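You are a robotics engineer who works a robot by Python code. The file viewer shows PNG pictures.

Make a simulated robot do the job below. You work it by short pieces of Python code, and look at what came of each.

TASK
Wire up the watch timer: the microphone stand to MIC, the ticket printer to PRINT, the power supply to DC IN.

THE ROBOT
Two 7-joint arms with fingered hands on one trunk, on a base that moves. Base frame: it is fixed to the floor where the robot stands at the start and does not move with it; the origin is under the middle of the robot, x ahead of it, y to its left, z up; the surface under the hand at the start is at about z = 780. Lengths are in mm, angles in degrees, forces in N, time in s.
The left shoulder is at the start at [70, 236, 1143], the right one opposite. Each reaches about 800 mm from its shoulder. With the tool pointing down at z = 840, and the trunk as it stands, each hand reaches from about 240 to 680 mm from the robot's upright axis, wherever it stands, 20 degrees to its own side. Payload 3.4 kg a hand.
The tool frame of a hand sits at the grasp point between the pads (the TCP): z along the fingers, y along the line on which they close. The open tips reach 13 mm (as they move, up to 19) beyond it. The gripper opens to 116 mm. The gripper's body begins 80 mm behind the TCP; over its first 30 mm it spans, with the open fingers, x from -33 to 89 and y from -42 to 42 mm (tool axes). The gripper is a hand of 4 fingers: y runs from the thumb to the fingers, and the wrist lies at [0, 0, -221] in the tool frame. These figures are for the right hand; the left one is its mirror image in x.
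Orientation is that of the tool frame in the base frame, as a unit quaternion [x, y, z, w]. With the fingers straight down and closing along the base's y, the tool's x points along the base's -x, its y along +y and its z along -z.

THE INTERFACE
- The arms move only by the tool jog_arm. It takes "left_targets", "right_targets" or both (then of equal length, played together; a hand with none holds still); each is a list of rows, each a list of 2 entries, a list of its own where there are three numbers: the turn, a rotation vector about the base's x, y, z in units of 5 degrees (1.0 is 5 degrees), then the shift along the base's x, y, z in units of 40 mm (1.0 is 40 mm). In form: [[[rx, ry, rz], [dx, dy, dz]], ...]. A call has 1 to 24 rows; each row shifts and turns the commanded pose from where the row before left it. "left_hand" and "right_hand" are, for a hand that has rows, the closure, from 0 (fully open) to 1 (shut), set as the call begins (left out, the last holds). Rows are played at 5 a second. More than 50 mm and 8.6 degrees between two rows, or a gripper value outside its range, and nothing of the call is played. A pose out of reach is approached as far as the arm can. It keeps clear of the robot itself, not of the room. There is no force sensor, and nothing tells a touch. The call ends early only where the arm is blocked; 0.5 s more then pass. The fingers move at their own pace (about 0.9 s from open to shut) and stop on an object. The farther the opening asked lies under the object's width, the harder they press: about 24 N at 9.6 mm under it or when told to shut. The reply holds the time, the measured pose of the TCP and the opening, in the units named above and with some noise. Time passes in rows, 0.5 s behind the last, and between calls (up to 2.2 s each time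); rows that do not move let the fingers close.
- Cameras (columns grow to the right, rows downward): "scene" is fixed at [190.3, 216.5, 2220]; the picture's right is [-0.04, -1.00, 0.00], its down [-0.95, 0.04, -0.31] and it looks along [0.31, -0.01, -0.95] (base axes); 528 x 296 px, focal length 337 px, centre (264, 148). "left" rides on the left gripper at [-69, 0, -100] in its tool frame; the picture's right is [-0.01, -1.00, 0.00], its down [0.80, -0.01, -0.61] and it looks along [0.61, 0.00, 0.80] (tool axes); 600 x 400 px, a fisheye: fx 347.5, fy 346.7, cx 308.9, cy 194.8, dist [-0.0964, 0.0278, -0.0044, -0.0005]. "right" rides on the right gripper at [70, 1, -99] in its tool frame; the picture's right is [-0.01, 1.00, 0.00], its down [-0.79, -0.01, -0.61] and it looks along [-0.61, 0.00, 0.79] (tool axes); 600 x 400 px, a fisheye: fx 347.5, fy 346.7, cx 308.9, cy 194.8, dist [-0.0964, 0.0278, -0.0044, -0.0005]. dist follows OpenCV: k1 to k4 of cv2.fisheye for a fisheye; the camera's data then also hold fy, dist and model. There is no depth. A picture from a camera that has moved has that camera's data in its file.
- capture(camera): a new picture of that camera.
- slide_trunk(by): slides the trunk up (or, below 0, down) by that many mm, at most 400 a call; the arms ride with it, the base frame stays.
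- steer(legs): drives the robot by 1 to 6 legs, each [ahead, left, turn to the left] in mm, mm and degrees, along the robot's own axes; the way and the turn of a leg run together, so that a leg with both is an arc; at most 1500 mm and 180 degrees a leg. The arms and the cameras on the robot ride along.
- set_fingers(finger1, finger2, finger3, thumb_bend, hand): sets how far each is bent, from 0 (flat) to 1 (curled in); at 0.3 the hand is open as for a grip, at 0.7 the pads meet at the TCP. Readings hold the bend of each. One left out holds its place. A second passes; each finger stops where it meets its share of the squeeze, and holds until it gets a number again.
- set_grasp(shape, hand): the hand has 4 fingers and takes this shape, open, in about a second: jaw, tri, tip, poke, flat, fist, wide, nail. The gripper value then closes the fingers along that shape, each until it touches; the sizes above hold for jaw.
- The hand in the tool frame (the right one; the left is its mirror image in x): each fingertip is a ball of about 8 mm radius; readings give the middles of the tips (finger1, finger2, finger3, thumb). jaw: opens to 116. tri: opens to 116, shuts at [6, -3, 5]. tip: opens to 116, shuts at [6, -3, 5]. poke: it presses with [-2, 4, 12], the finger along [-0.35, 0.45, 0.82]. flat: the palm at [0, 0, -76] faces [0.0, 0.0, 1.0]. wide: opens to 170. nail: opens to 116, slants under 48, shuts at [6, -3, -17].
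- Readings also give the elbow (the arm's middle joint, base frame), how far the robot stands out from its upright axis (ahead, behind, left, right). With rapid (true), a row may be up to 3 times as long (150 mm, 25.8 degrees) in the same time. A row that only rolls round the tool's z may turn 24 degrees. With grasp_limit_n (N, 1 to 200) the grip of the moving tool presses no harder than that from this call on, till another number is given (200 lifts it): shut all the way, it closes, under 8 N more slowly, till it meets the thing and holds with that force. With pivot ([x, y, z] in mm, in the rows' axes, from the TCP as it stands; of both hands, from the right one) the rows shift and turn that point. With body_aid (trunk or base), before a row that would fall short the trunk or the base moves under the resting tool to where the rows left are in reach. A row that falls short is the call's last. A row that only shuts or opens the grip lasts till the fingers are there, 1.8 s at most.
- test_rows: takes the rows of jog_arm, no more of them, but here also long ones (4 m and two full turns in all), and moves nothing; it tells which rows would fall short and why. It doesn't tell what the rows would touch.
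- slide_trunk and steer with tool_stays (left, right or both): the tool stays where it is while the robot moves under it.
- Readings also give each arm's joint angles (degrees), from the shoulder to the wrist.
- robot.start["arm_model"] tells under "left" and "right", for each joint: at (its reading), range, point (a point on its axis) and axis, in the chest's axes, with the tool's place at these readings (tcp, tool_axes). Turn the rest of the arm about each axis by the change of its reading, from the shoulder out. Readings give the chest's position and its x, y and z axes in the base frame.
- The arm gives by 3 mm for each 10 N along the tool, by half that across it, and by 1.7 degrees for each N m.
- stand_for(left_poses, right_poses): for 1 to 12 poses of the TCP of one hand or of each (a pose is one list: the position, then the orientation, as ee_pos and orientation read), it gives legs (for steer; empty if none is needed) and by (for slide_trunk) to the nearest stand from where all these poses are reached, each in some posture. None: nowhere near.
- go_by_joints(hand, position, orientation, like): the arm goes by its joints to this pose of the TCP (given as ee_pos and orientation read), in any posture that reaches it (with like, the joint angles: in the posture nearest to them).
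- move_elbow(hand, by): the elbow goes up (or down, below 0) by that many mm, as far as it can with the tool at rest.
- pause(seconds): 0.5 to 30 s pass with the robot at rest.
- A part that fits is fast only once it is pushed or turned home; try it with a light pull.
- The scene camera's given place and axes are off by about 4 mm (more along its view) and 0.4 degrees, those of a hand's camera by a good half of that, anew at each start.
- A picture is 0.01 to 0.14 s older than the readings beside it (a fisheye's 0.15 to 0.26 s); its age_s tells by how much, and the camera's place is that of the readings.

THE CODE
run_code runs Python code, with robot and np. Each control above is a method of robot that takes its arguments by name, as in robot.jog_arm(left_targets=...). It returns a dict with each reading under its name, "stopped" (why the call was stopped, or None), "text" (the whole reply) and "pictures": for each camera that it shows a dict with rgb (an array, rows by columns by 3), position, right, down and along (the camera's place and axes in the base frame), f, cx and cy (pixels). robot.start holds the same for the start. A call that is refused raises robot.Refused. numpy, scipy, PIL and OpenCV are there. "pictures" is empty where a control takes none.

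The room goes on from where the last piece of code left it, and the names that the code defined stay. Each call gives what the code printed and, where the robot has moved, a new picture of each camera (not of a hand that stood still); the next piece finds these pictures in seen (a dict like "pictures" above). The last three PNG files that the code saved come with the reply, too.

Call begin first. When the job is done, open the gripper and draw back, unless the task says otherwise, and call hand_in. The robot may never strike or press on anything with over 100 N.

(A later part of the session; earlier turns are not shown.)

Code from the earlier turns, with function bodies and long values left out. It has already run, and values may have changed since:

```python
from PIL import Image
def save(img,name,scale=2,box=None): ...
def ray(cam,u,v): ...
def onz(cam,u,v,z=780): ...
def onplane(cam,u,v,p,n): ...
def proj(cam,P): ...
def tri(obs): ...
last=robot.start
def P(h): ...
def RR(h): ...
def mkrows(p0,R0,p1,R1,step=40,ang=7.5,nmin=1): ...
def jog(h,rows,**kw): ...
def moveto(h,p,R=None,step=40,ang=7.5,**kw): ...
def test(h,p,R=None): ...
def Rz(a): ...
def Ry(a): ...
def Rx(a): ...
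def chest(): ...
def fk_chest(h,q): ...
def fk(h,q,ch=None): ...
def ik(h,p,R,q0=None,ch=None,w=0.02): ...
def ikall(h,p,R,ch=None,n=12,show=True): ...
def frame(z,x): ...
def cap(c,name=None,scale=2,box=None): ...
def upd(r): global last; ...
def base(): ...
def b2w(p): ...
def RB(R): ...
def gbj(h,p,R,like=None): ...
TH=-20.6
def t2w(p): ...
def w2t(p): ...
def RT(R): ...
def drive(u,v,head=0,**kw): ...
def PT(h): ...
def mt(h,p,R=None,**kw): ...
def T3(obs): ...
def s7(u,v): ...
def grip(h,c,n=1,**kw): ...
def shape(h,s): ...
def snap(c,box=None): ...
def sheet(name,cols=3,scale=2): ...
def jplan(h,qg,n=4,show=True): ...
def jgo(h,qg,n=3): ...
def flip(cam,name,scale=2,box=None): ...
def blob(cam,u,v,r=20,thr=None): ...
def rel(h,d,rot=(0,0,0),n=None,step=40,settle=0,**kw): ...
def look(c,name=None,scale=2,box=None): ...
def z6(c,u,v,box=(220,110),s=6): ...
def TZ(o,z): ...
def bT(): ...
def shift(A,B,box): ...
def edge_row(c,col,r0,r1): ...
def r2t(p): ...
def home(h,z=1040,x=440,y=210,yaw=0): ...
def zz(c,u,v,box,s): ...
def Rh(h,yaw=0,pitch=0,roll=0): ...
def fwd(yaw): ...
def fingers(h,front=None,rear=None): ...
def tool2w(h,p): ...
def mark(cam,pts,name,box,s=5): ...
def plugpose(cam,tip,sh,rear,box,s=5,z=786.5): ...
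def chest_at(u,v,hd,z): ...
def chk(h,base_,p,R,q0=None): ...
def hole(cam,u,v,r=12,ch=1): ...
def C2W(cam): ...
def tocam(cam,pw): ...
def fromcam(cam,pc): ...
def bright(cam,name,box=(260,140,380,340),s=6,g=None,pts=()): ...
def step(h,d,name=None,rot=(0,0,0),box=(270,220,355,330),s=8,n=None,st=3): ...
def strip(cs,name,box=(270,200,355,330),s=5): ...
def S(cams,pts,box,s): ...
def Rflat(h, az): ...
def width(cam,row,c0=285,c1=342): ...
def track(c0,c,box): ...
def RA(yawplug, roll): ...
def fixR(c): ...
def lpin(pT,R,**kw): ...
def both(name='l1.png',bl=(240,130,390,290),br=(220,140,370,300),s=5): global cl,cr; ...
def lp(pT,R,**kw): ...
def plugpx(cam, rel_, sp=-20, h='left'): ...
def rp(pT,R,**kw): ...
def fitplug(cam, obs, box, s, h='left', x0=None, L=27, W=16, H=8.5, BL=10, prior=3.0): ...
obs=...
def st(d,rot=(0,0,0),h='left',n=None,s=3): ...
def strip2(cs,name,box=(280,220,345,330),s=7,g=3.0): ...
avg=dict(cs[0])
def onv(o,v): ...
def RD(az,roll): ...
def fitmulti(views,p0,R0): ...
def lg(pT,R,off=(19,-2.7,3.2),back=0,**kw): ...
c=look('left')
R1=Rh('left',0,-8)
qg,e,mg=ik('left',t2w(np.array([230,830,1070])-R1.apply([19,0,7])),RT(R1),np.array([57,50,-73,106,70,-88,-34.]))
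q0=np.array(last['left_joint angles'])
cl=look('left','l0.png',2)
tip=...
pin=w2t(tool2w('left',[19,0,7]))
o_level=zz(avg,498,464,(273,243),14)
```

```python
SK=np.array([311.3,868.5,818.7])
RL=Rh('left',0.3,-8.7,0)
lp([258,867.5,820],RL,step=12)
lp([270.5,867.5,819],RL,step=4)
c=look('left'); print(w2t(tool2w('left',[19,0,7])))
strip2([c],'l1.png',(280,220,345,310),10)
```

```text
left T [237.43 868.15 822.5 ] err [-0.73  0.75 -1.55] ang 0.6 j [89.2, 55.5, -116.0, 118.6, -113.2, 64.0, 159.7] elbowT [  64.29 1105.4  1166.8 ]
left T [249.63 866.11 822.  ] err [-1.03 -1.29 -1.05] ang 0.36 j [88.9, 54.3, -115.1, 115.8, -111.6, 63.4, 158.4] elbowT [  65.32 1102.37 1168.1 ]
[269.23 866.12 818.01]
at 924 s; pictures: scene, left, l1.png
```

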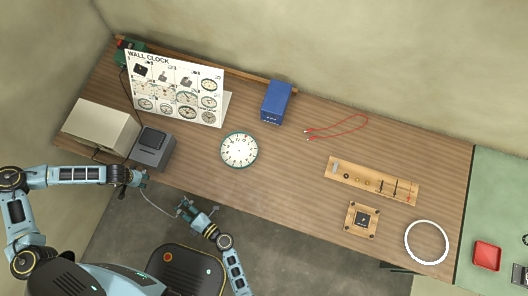

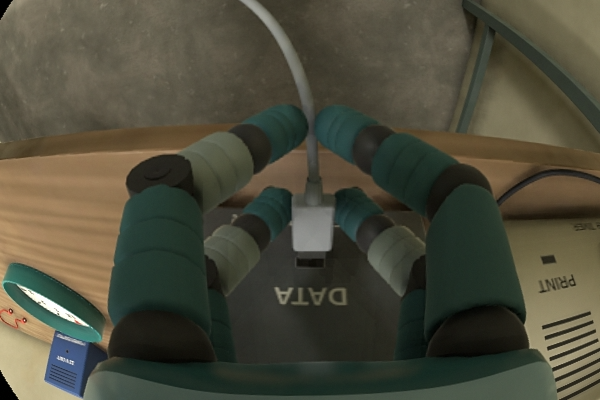

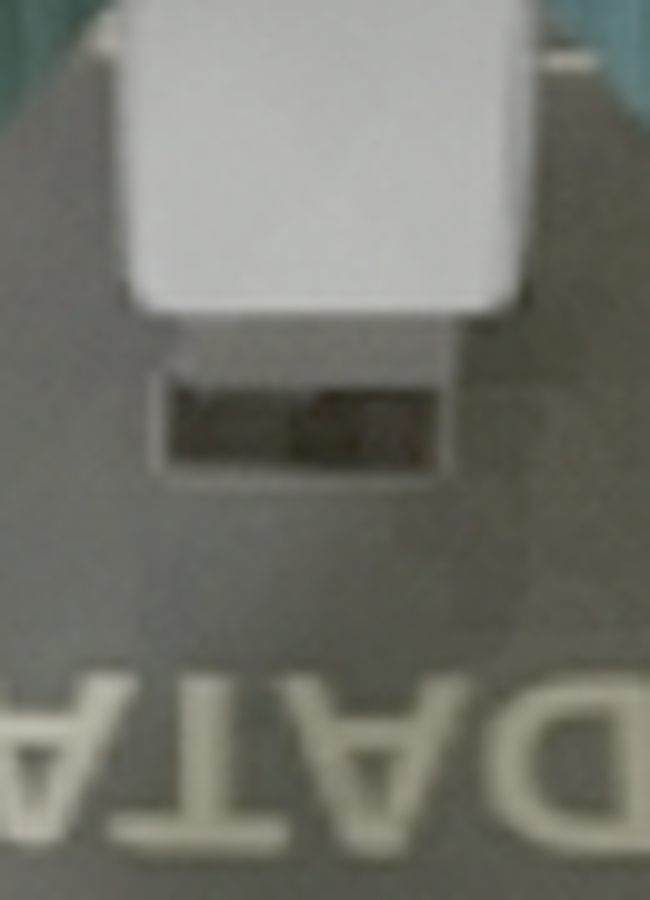

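```python
a=st([2.5,-0.7,0]); b=st([2.0,0,0])
strip2([c,a,b],'l1.png',(285,235,340,300),8)
```

```text
cmd [2.5, -0.7, 0] pinch [271.49 866.65 819.01] [ 19.4  15.1   7.3  18.  -14.5   6.9]
cmd [2.0, 0, 0] pinch [274.47 864.13 819.01] [ 19.4  15.1   7.3  18.  -14.5   6.9]
at 926 s; pictures: scene, left, l1.png
```

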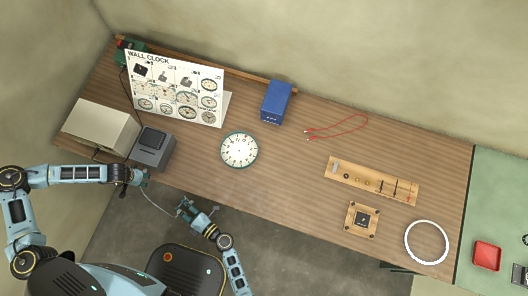

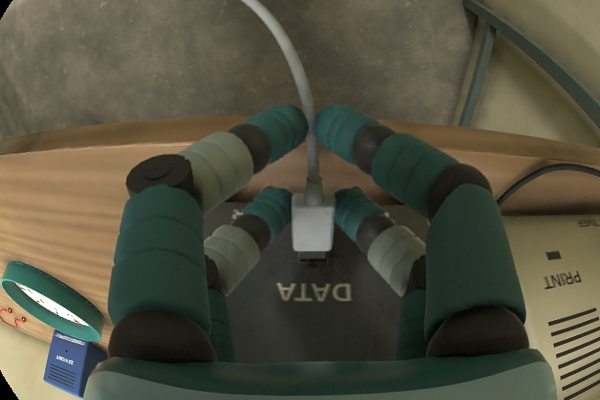

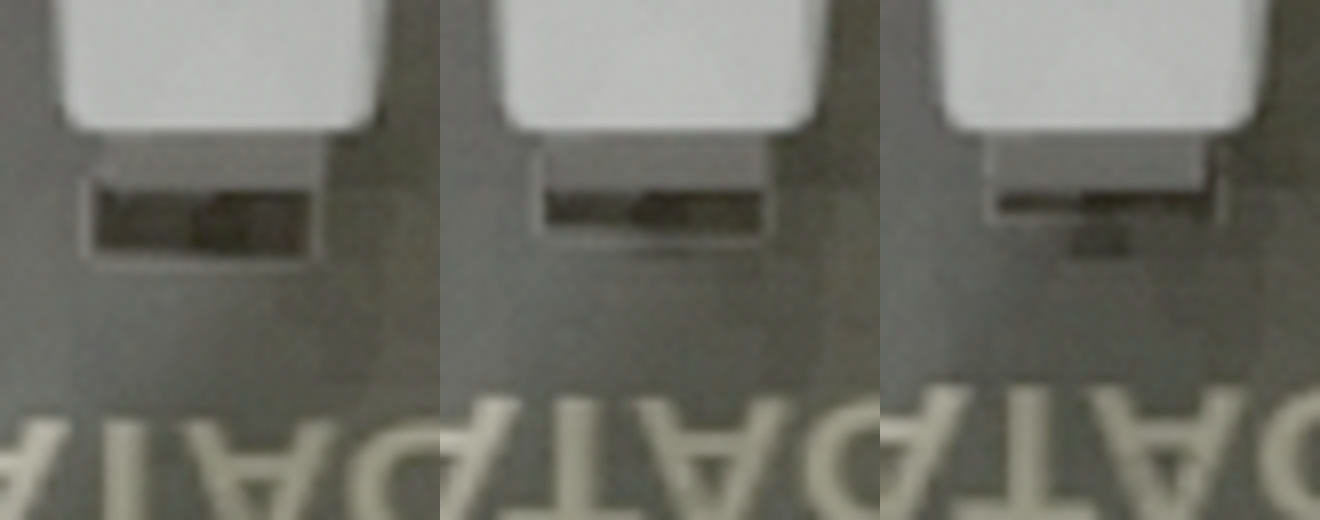

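```python
c=st([1.6,0.7,-0.5]); a=st([1.3,0,-0.5])
strip2([b,c,a],'l1.png',(285,235,340,300),8)
```

```text
cmd [1.6, 0.7, -0.5] pinch [275.48 866.54 817.41] [ 19.4  15.1   7.3  18.  -14.5   6.9]
cmd [1.3, 0, -0.5] pinch [276.95 865.49 818.41] [ 19.4  15.1   7.3  18.  -14.5   6.9]
at 928 s; pictures: scene, l1.png
```

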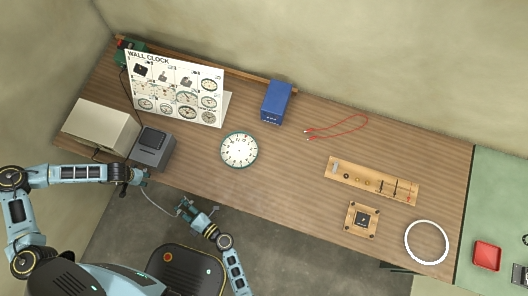

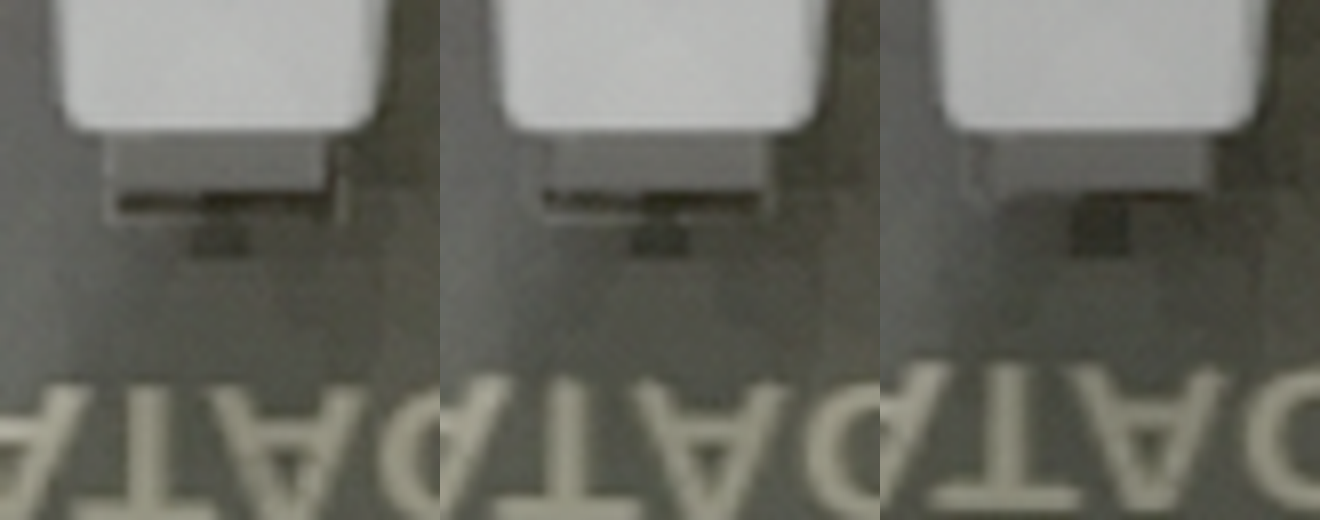

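```python
b=st([1.0,-0.1,-1.2]); c=st([1.8,0,-0.1])
strip2([a,b,c],'l1.png',(285,225,340,300),8)
```

```text
cmd [1.0, -0.1, -1.2] pinch [277.88 865.84 817.31] [ 19.4  15.1   7.3  18.  -14.5   6.9]
cmd [1.8, 0, -0.1] pinch [280.97 867.   817.51] [ 19.4  15.1   7.3  18.  -14.5   6.9]
at 930 s; pictures: scene, l1.png
```

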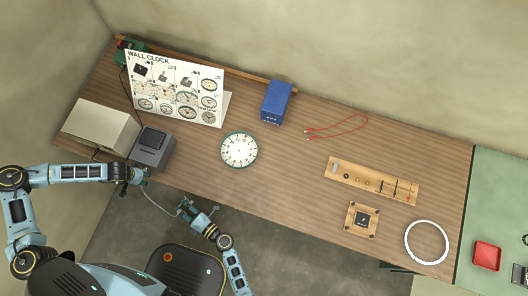

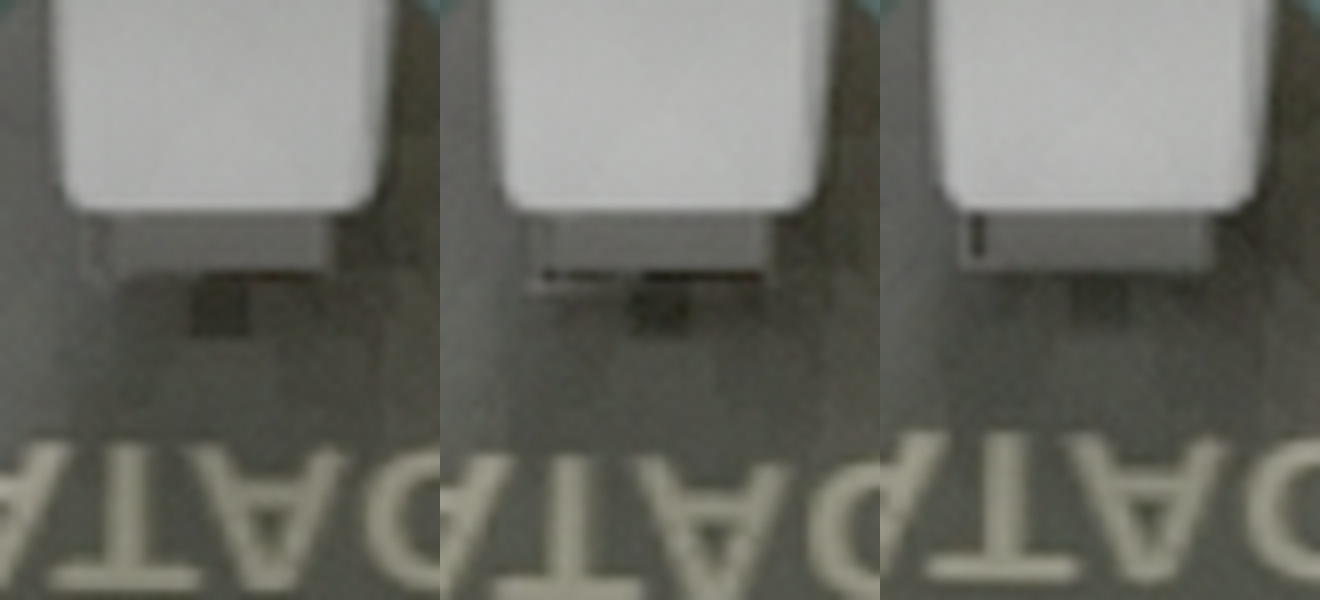

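```python
a=st([1.6,-0.8,-2.3]); b=st([1.5,0,-1.0])
strip2([c,a,b],'l1.png',(285,225,340,300),8)
```

```text
cmd [1.6, -0.8, -2.3] pinch [280.94 865.43 814.51] [ 19.4  15.1   7.3  18.  -14.5   6.9]
cmd [1.5, 0, -1.0] pinch [281.22 865.49 814.51] [ 19.4  15.1   7.3  18.  -14.5   6.9]
at 932 s; pictures: scene, left, l1.png
```

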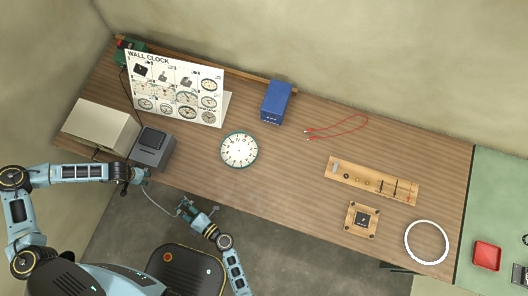

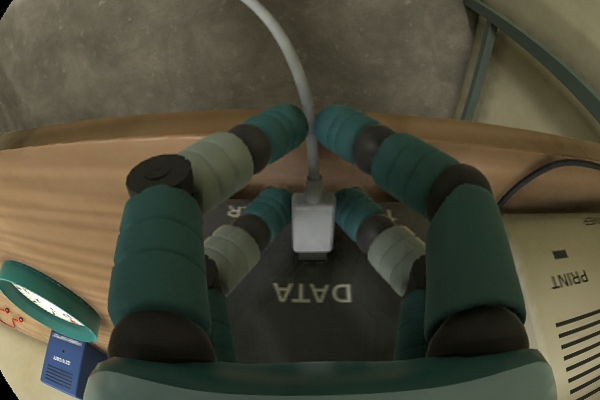

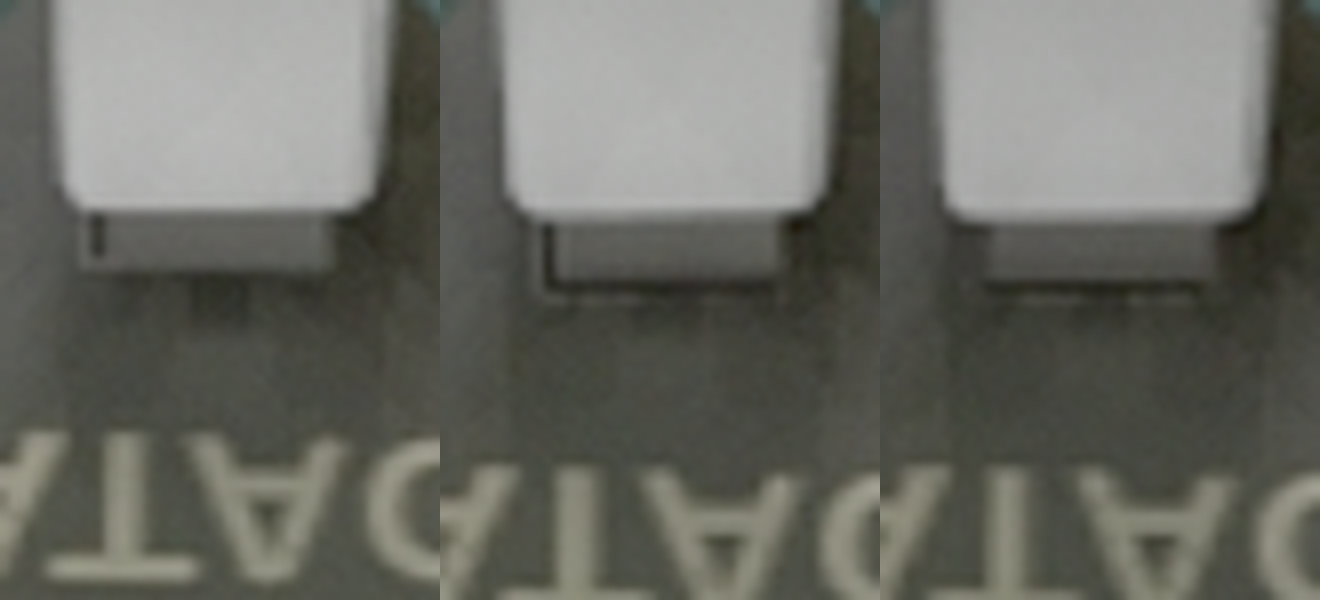

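```python
c=st([1.5,-0.3,0.8]); a=st([1.5,0,0.2])
strip2([b,c,a],'l1.png',(285,170,340,310),7)
```

```text
cmd [1.5, -0.3, 0.8] pinch [281.84 865.87 815.41] [ 19.4  15.1   7.3  18.  -14.5   6.9]
cmd [1.5, 0, 0.2] pinch [283.62 866.5  815.51] [ 19.1  14.2   7.   18.  -14.5   6.9]
at 934 s; pictures: scene, l1.png
```

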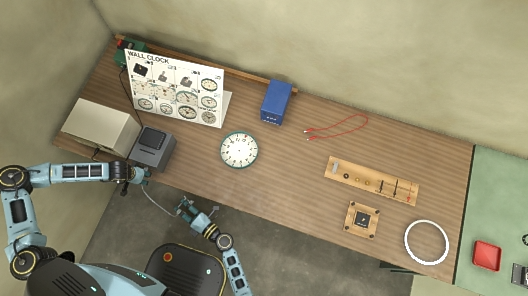

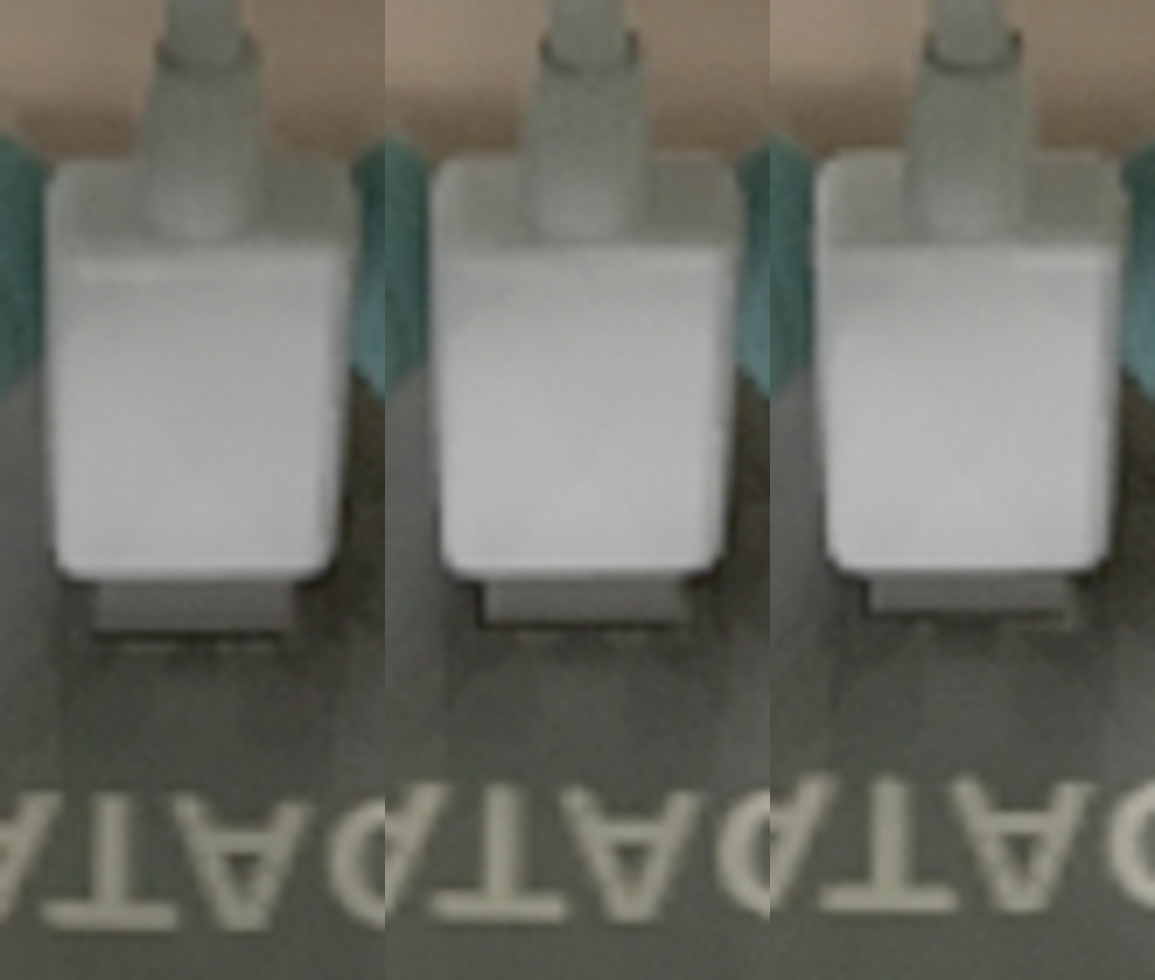

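```python
b=st([2,0,0]); c=st([2,0,0])
strip2([a,b,c],'l1.png',(285,170,340,310),7)
```

```text
cmd [2, 0, 0] pinch [284.14 865.91 813.77] [ 19.1  14.2   7.   18.  -14.5   6.9]
cmd [2, 0, 0] pinch [285.73 864.8  813.77] [ 19.1  14.2   7.   18.  -14.5   6.9]
at 936 s; pictures: scene, l1.png
```

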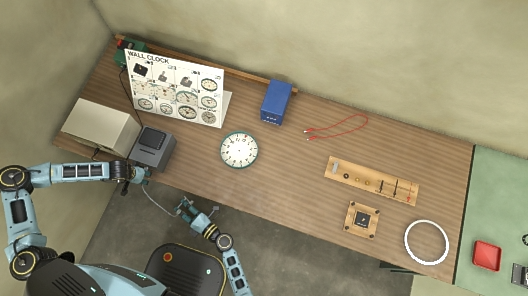

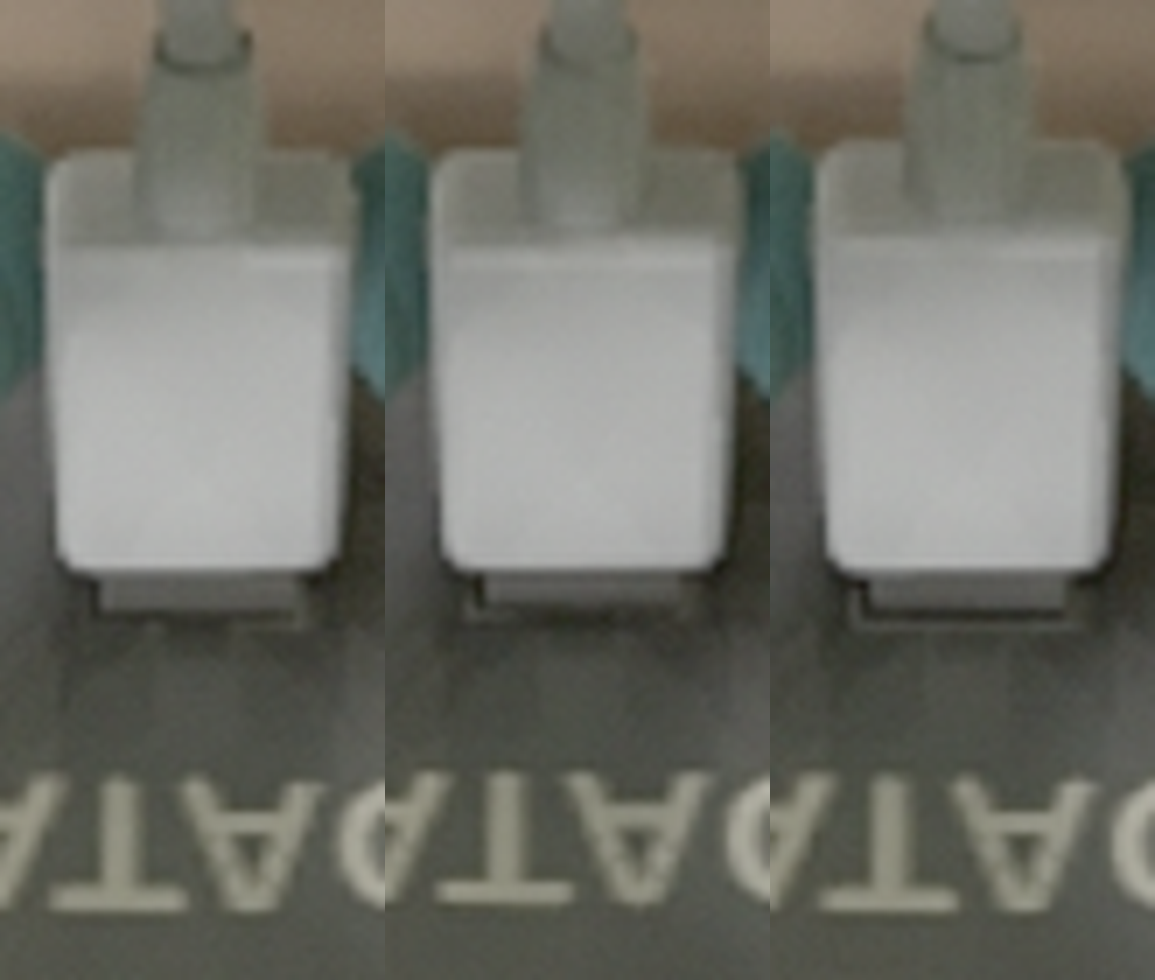

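```python
Image.fromarray(np.vstack([bright(x_,None,(0,90,600,340),2) for x_ in (a,c)])).save('l0.png')
print([TZ((x_,300,118),781) for x_ in (a,c)])
for x_,yy in ((a,628),(b,620),(c,626)):
    p0=w2t(np.array(x_['position'])); p1=w2t(onz(*zz(x_,195,yy,(285,170),7),821.65)); print(p0,p1)
```

```text
[array([264.84, 862.17, 781.  ]), array([266.11, 862.86, 781.  ])]
[181.73 864.84 906.8 ] [312.19 868.59 821.65]
[182.79 865.45 907.1 ] [312.44 869.38 821.65]
[184.09 865.4  906.2 ] [312.3  869.14 821.65]
at 936 s; pictures: l0.png
```

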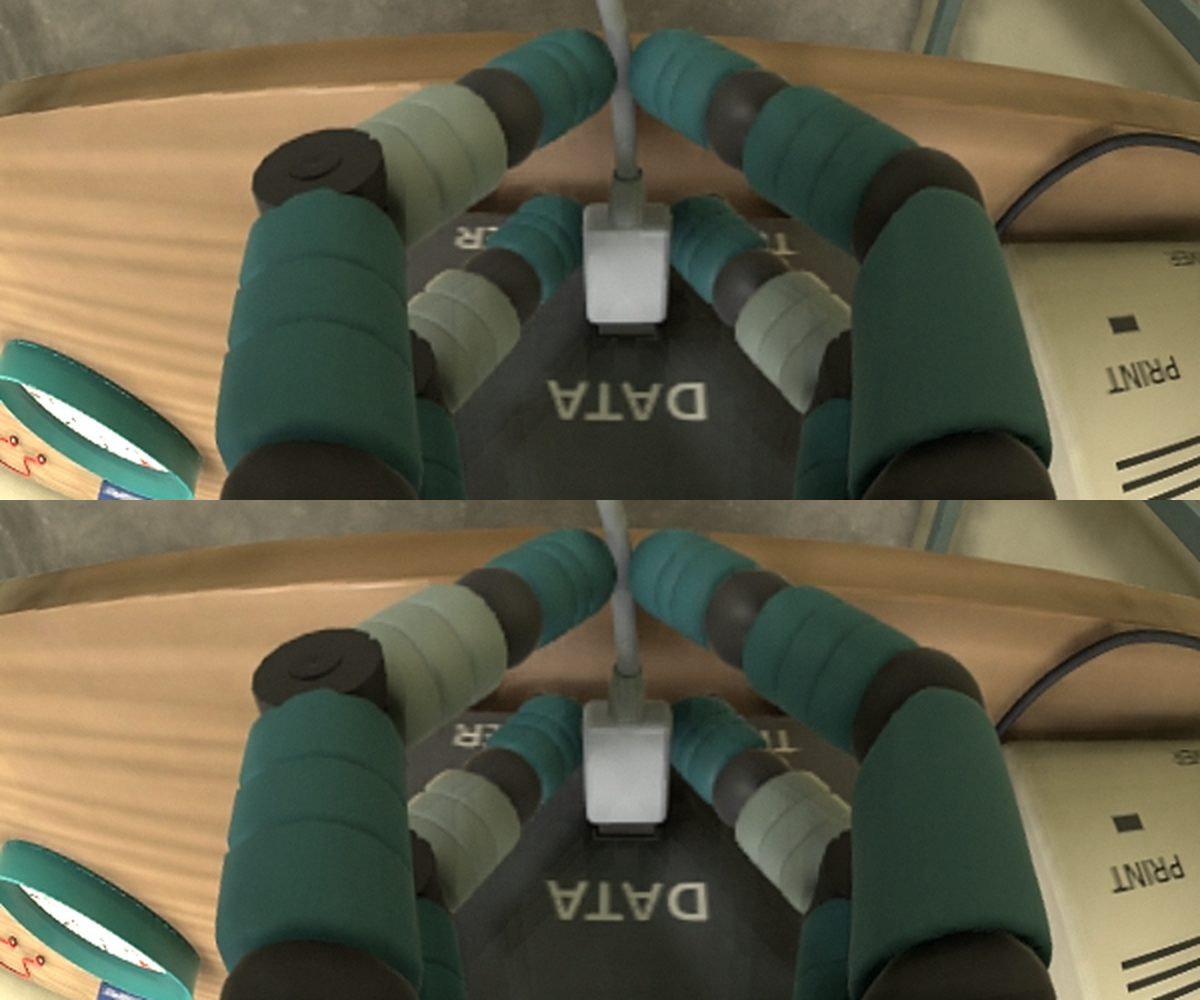

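```python
a=st([-1.0,0,1.3]); b=st([0,0,1.2])
strip2([c,a,b],'l1.png',(285,170,340,310),7)
```

```text
cmd [-1.0, 0, 1.3] pinch [286.62 865.56 813.97] [ 19.1  14.2   7.   18.  -14.5   6.9]
cmd [0, 0, 1.2] pinch [285.12 865.   817.37] [ 19.1  14.2   7.   18.  -14.5   6.9]
at 938 s; pictures: scene, left, l1.png
```

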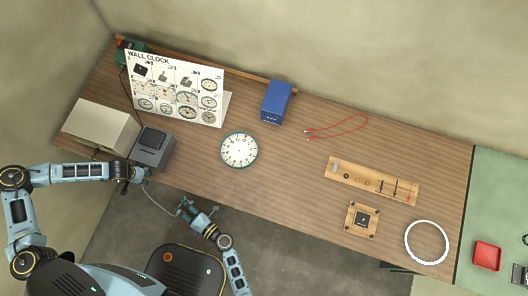

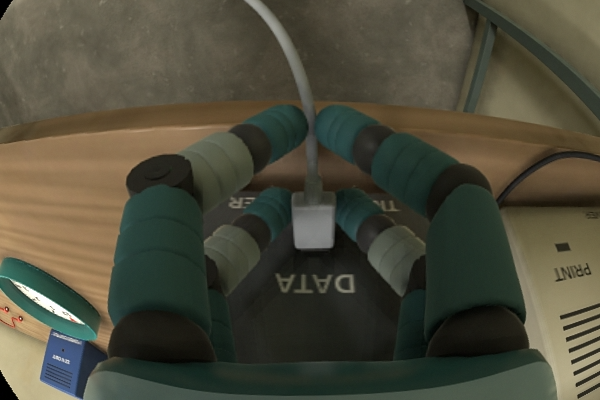

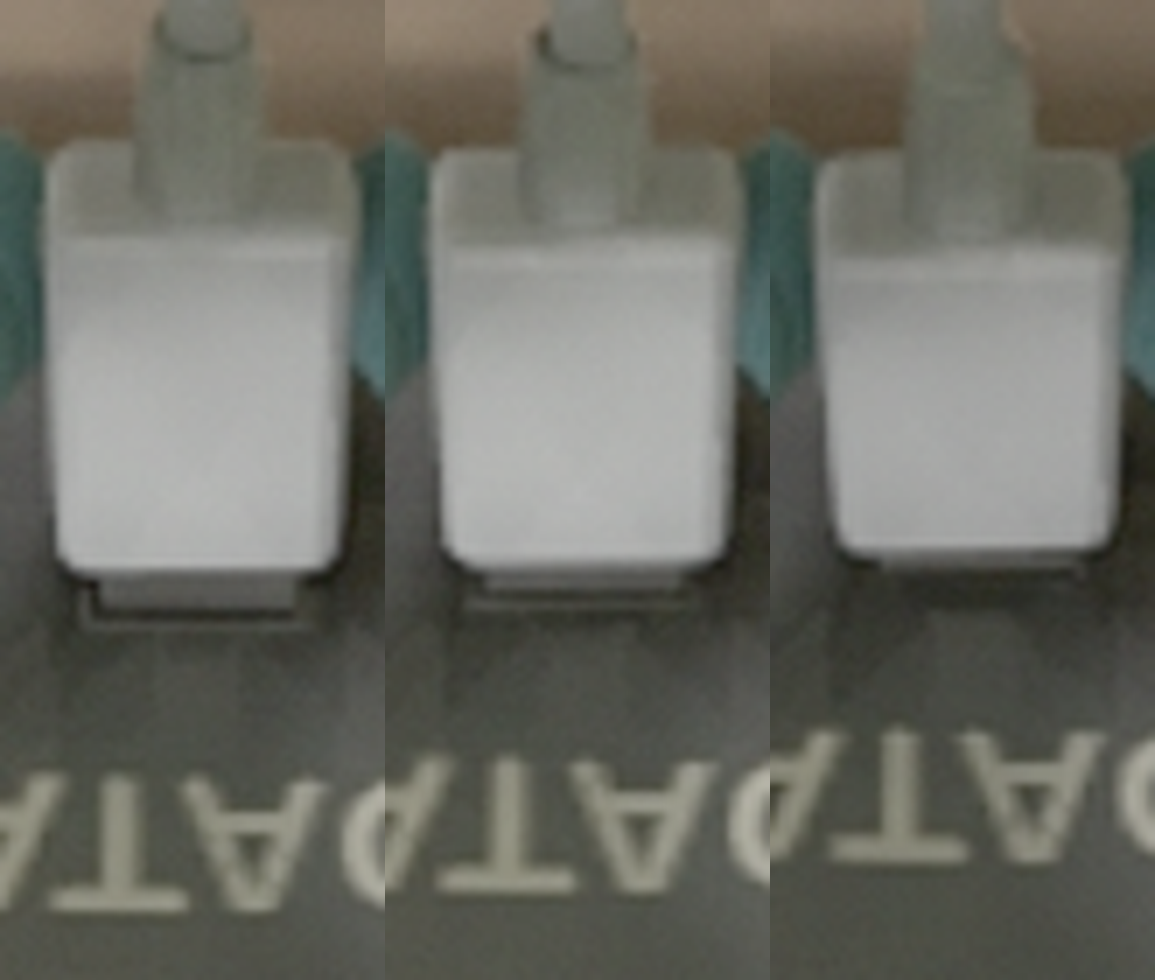

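```python
c=st([1.8,0,0.3]); a=st([1.8,0,0.3])
strip2([b,c,a],'l1.png',(285,170,340,310),7)
```

```text
cmd [1.8, 0, 0.3] pinch [286.29 865.01 816.17] [ 19.1  14.2   7.   18.  -14.5   6.9]
cmd [1.8, 0, 0.3] pinch [288.38 863.53 818.01] [ 19.1  14.2   7.   18.  -14.5   6.9]
at 940 s; pictures: scene, left, l1.png
```

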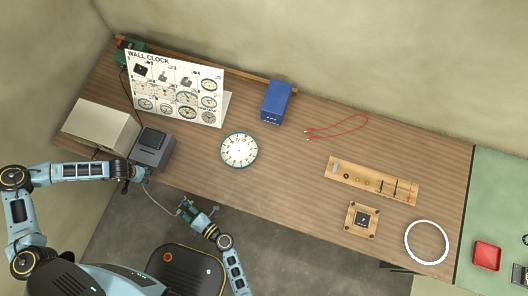

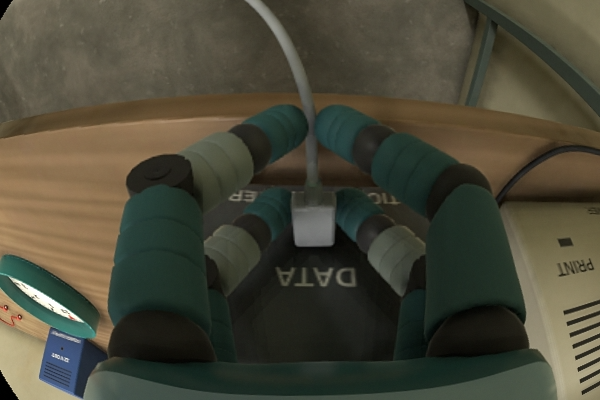

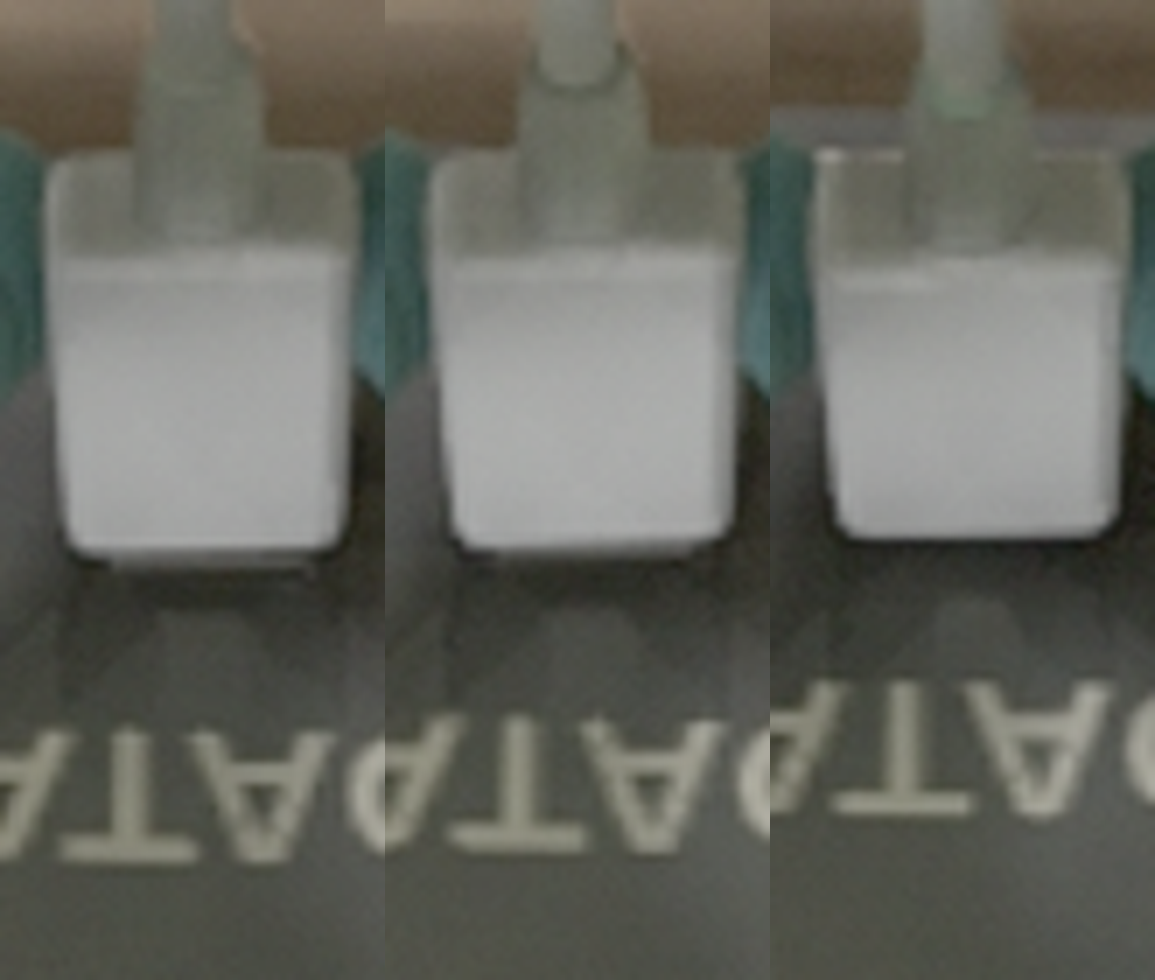

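```python
b=st([1.5,1.0,-1.0]); c=st([2.0,0,0])
strip2([a,b,c],'l1.png',(285,170,340,310),7)
```

```text
cmd [1.5, 1.0, -1.0] pinch [290.57 865.95 817.31] [ 19.1  14.2   7.   18.  -14.5   6.9]
cmd [2.0, 0, 0] pinch [292.38 866.48 816.87] [ 19.1  14.2   7.   18.  -14.5   6.9]
at 942 s; pictures: scene, l1.png
```

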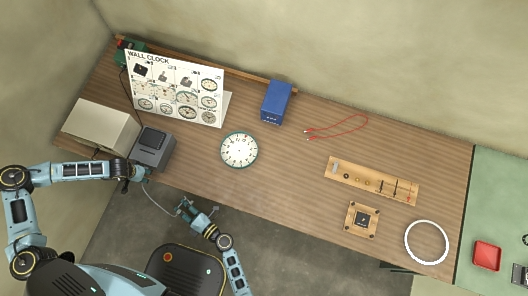

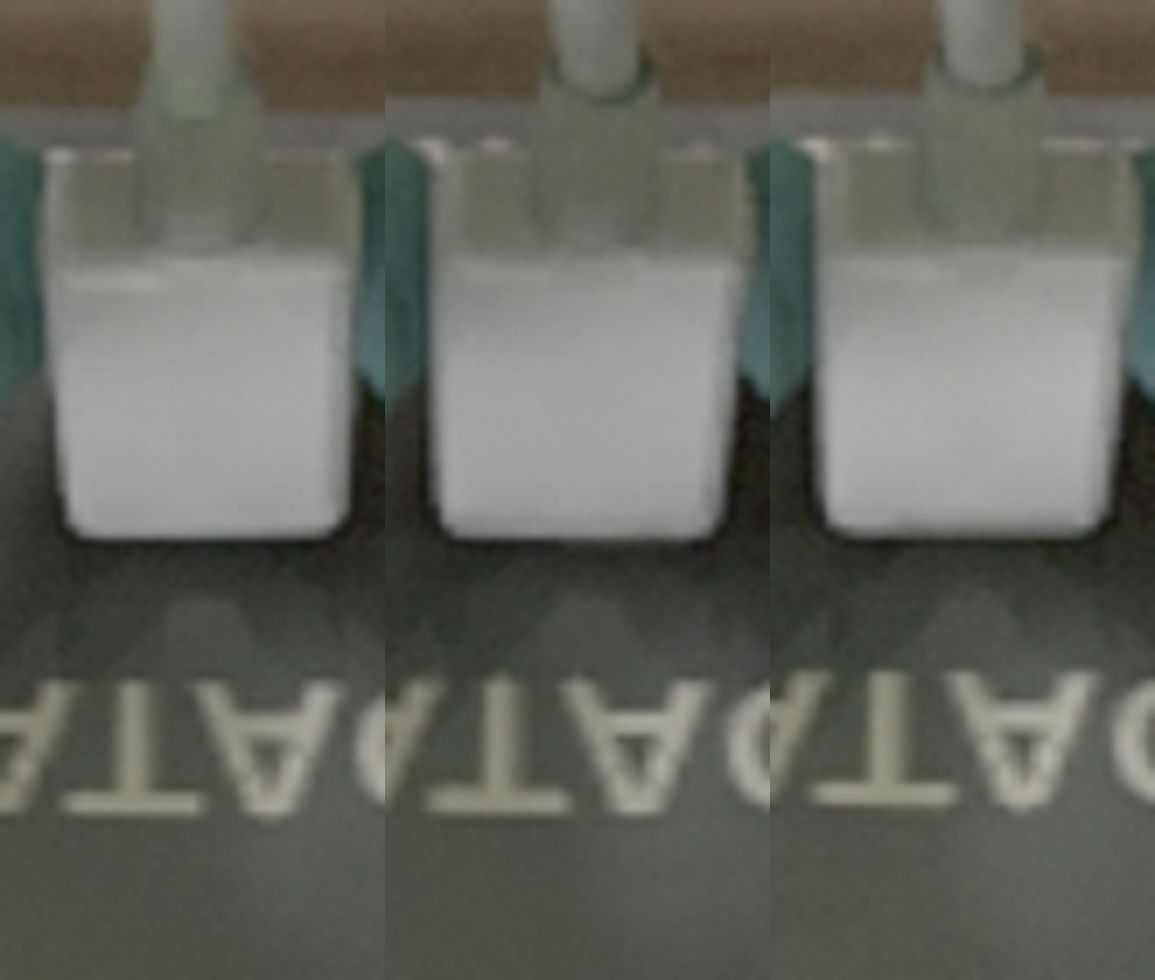

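```python
a2=st([2.0,0,0])
for x_,p in ((a,(130,808)),(b,(115,805)),(c,(115,797))):
    print(w2t(np.array(x_['position'])), TZ(zz(x_,*p,(285,170),7),834.0))
strip2([b,c,a2],'l1.png',(285,170,340,310),7)
Image.fromarray(np.vstack([bright(x_,None,(0,80,600,330),2) for x_ in (a,a2)])).save('l0.png')
```

```text
cmd [2.0, 0, 0] pinch [294.27 867.37 815.77] [ 19.1  14.2   7.   18.  -14.5   6.9]
[188.27 863.66 910.7 ] [328.11 863.47 834.  ]
[189.07 864.93 908.5 ] [324.21 863.63 834.  ]
[190.12 865.54 909.3 ] [324.93 864.27 834.  ]
at 944 s; pictures: scene, l1.png, l0.png
```

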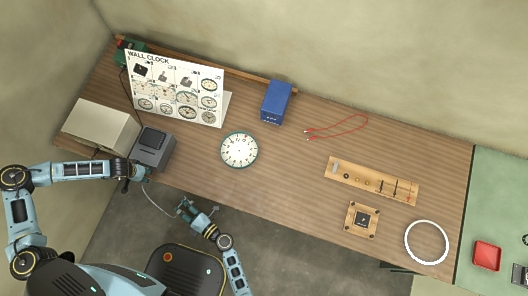

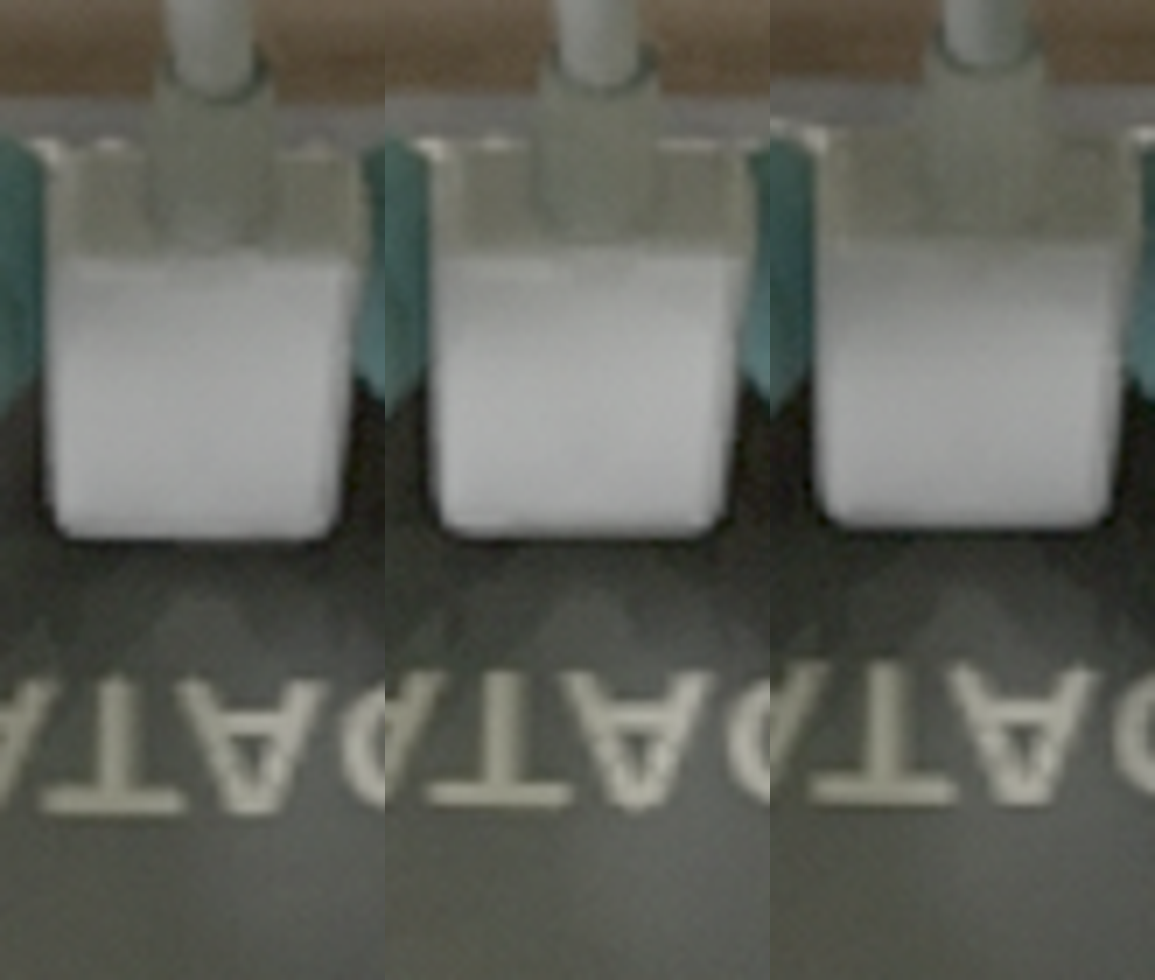

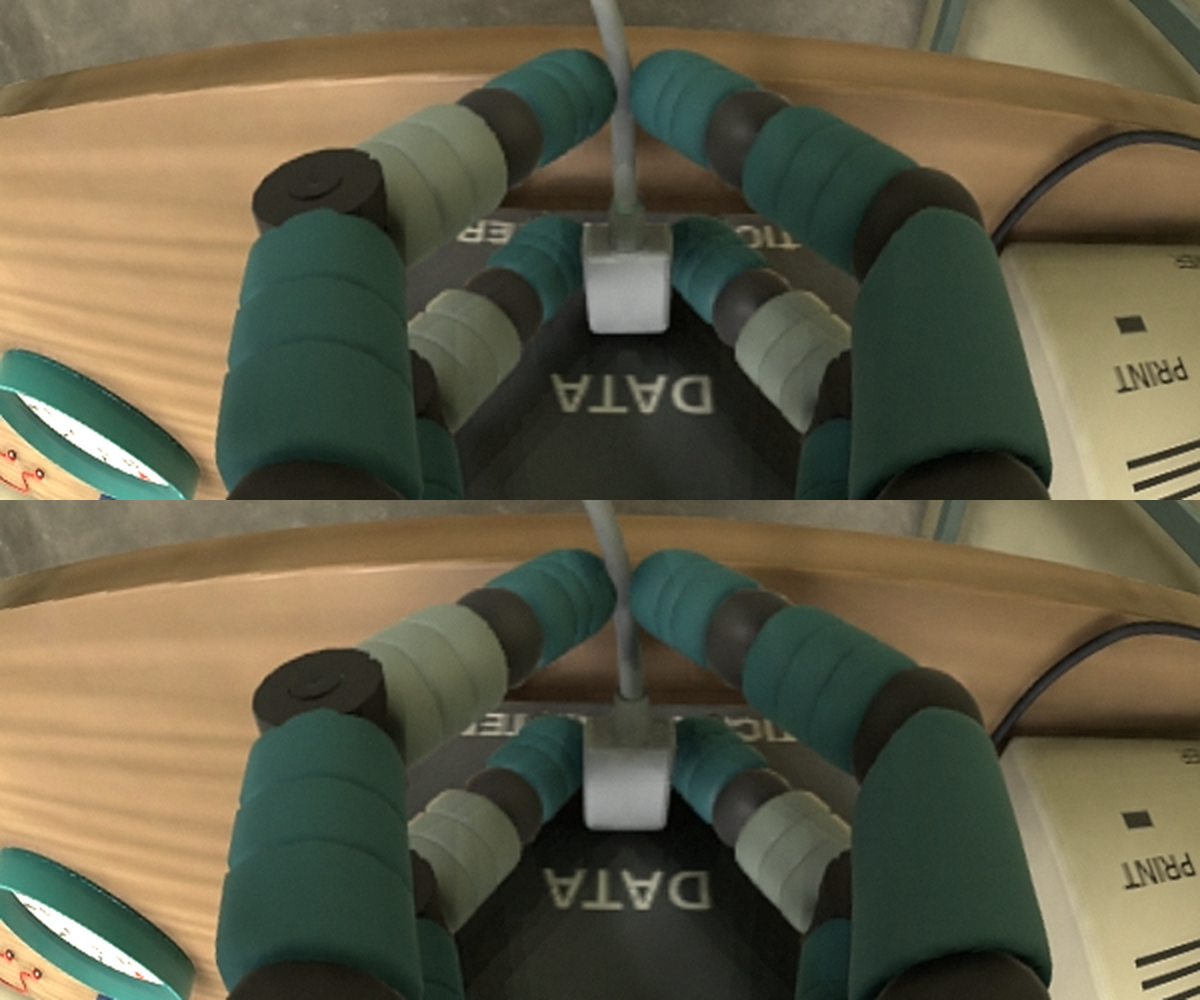

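```python
b=st([-4,-0.8,0.5],s=2); c=st([-2.5,0,0],s=2)
strip2([a2,b,c],'l1.png',(285,170,340,310),7)
```

```text
cmd [-4, -0.8, 0.5] pinch [293.77 865.07 817.32] [ 19.1  14.2   7.   18.  -14.5   6.9]
cmd [-2.5, 0, 0] pinch [292.17 867.04 817.32] [ 19.1  14.2   7.   19.  -14.4   7. ]
at 946 s; pictures: scene, l1.png
```

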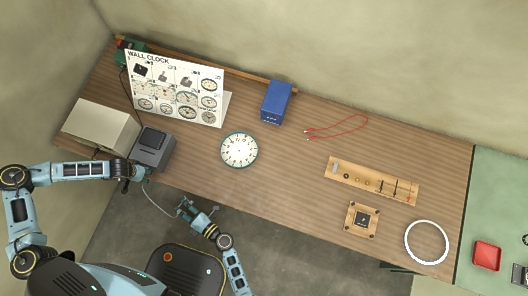

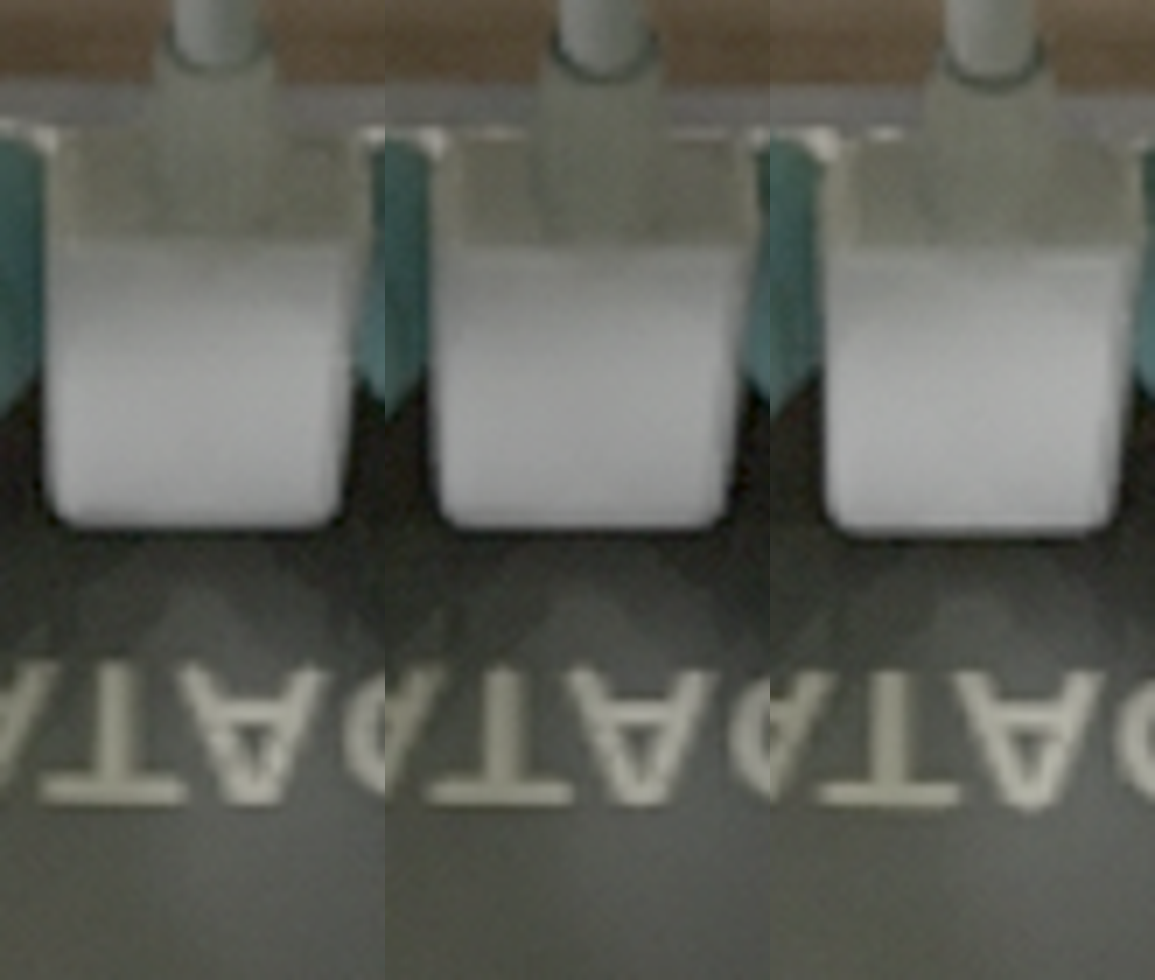

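```python
a=st([-2.2,0,0],s=2)
b=st([2.5,0,0],s=2)
fingers('left',front=0.58,rear=0.55)
rel('left',[-3,0,25],step=8); c2=look('left')
strip2([c,a,b],'l1.png',(285,170,340,310),7)
rel('left',[-20,0,25],step=15); cl=look('left','l0.png',2)
```

```text
cmd [-2.2, 0, 0] pinch [291.78 866.17 818.7 ] [ 19.1  14.2   7.   19.  -14.4   7. ]
cmd [2.5, 0, 0] pinch [292.42 865.88 818.26] [ 19.1  14.2   7.   19.  -14.4   7. ]
left tips [[-18.7, 28.9, 5.4], [19.6, 27.1, 4.6], [18.8, -27.1, 5.0], [-18.7, -30.3, 4.1]] bend [0.55, 0.57, 0.57, 0.54] gap 44.3
at 953 s; pictures: scene, left, l1.png, l0.png
```

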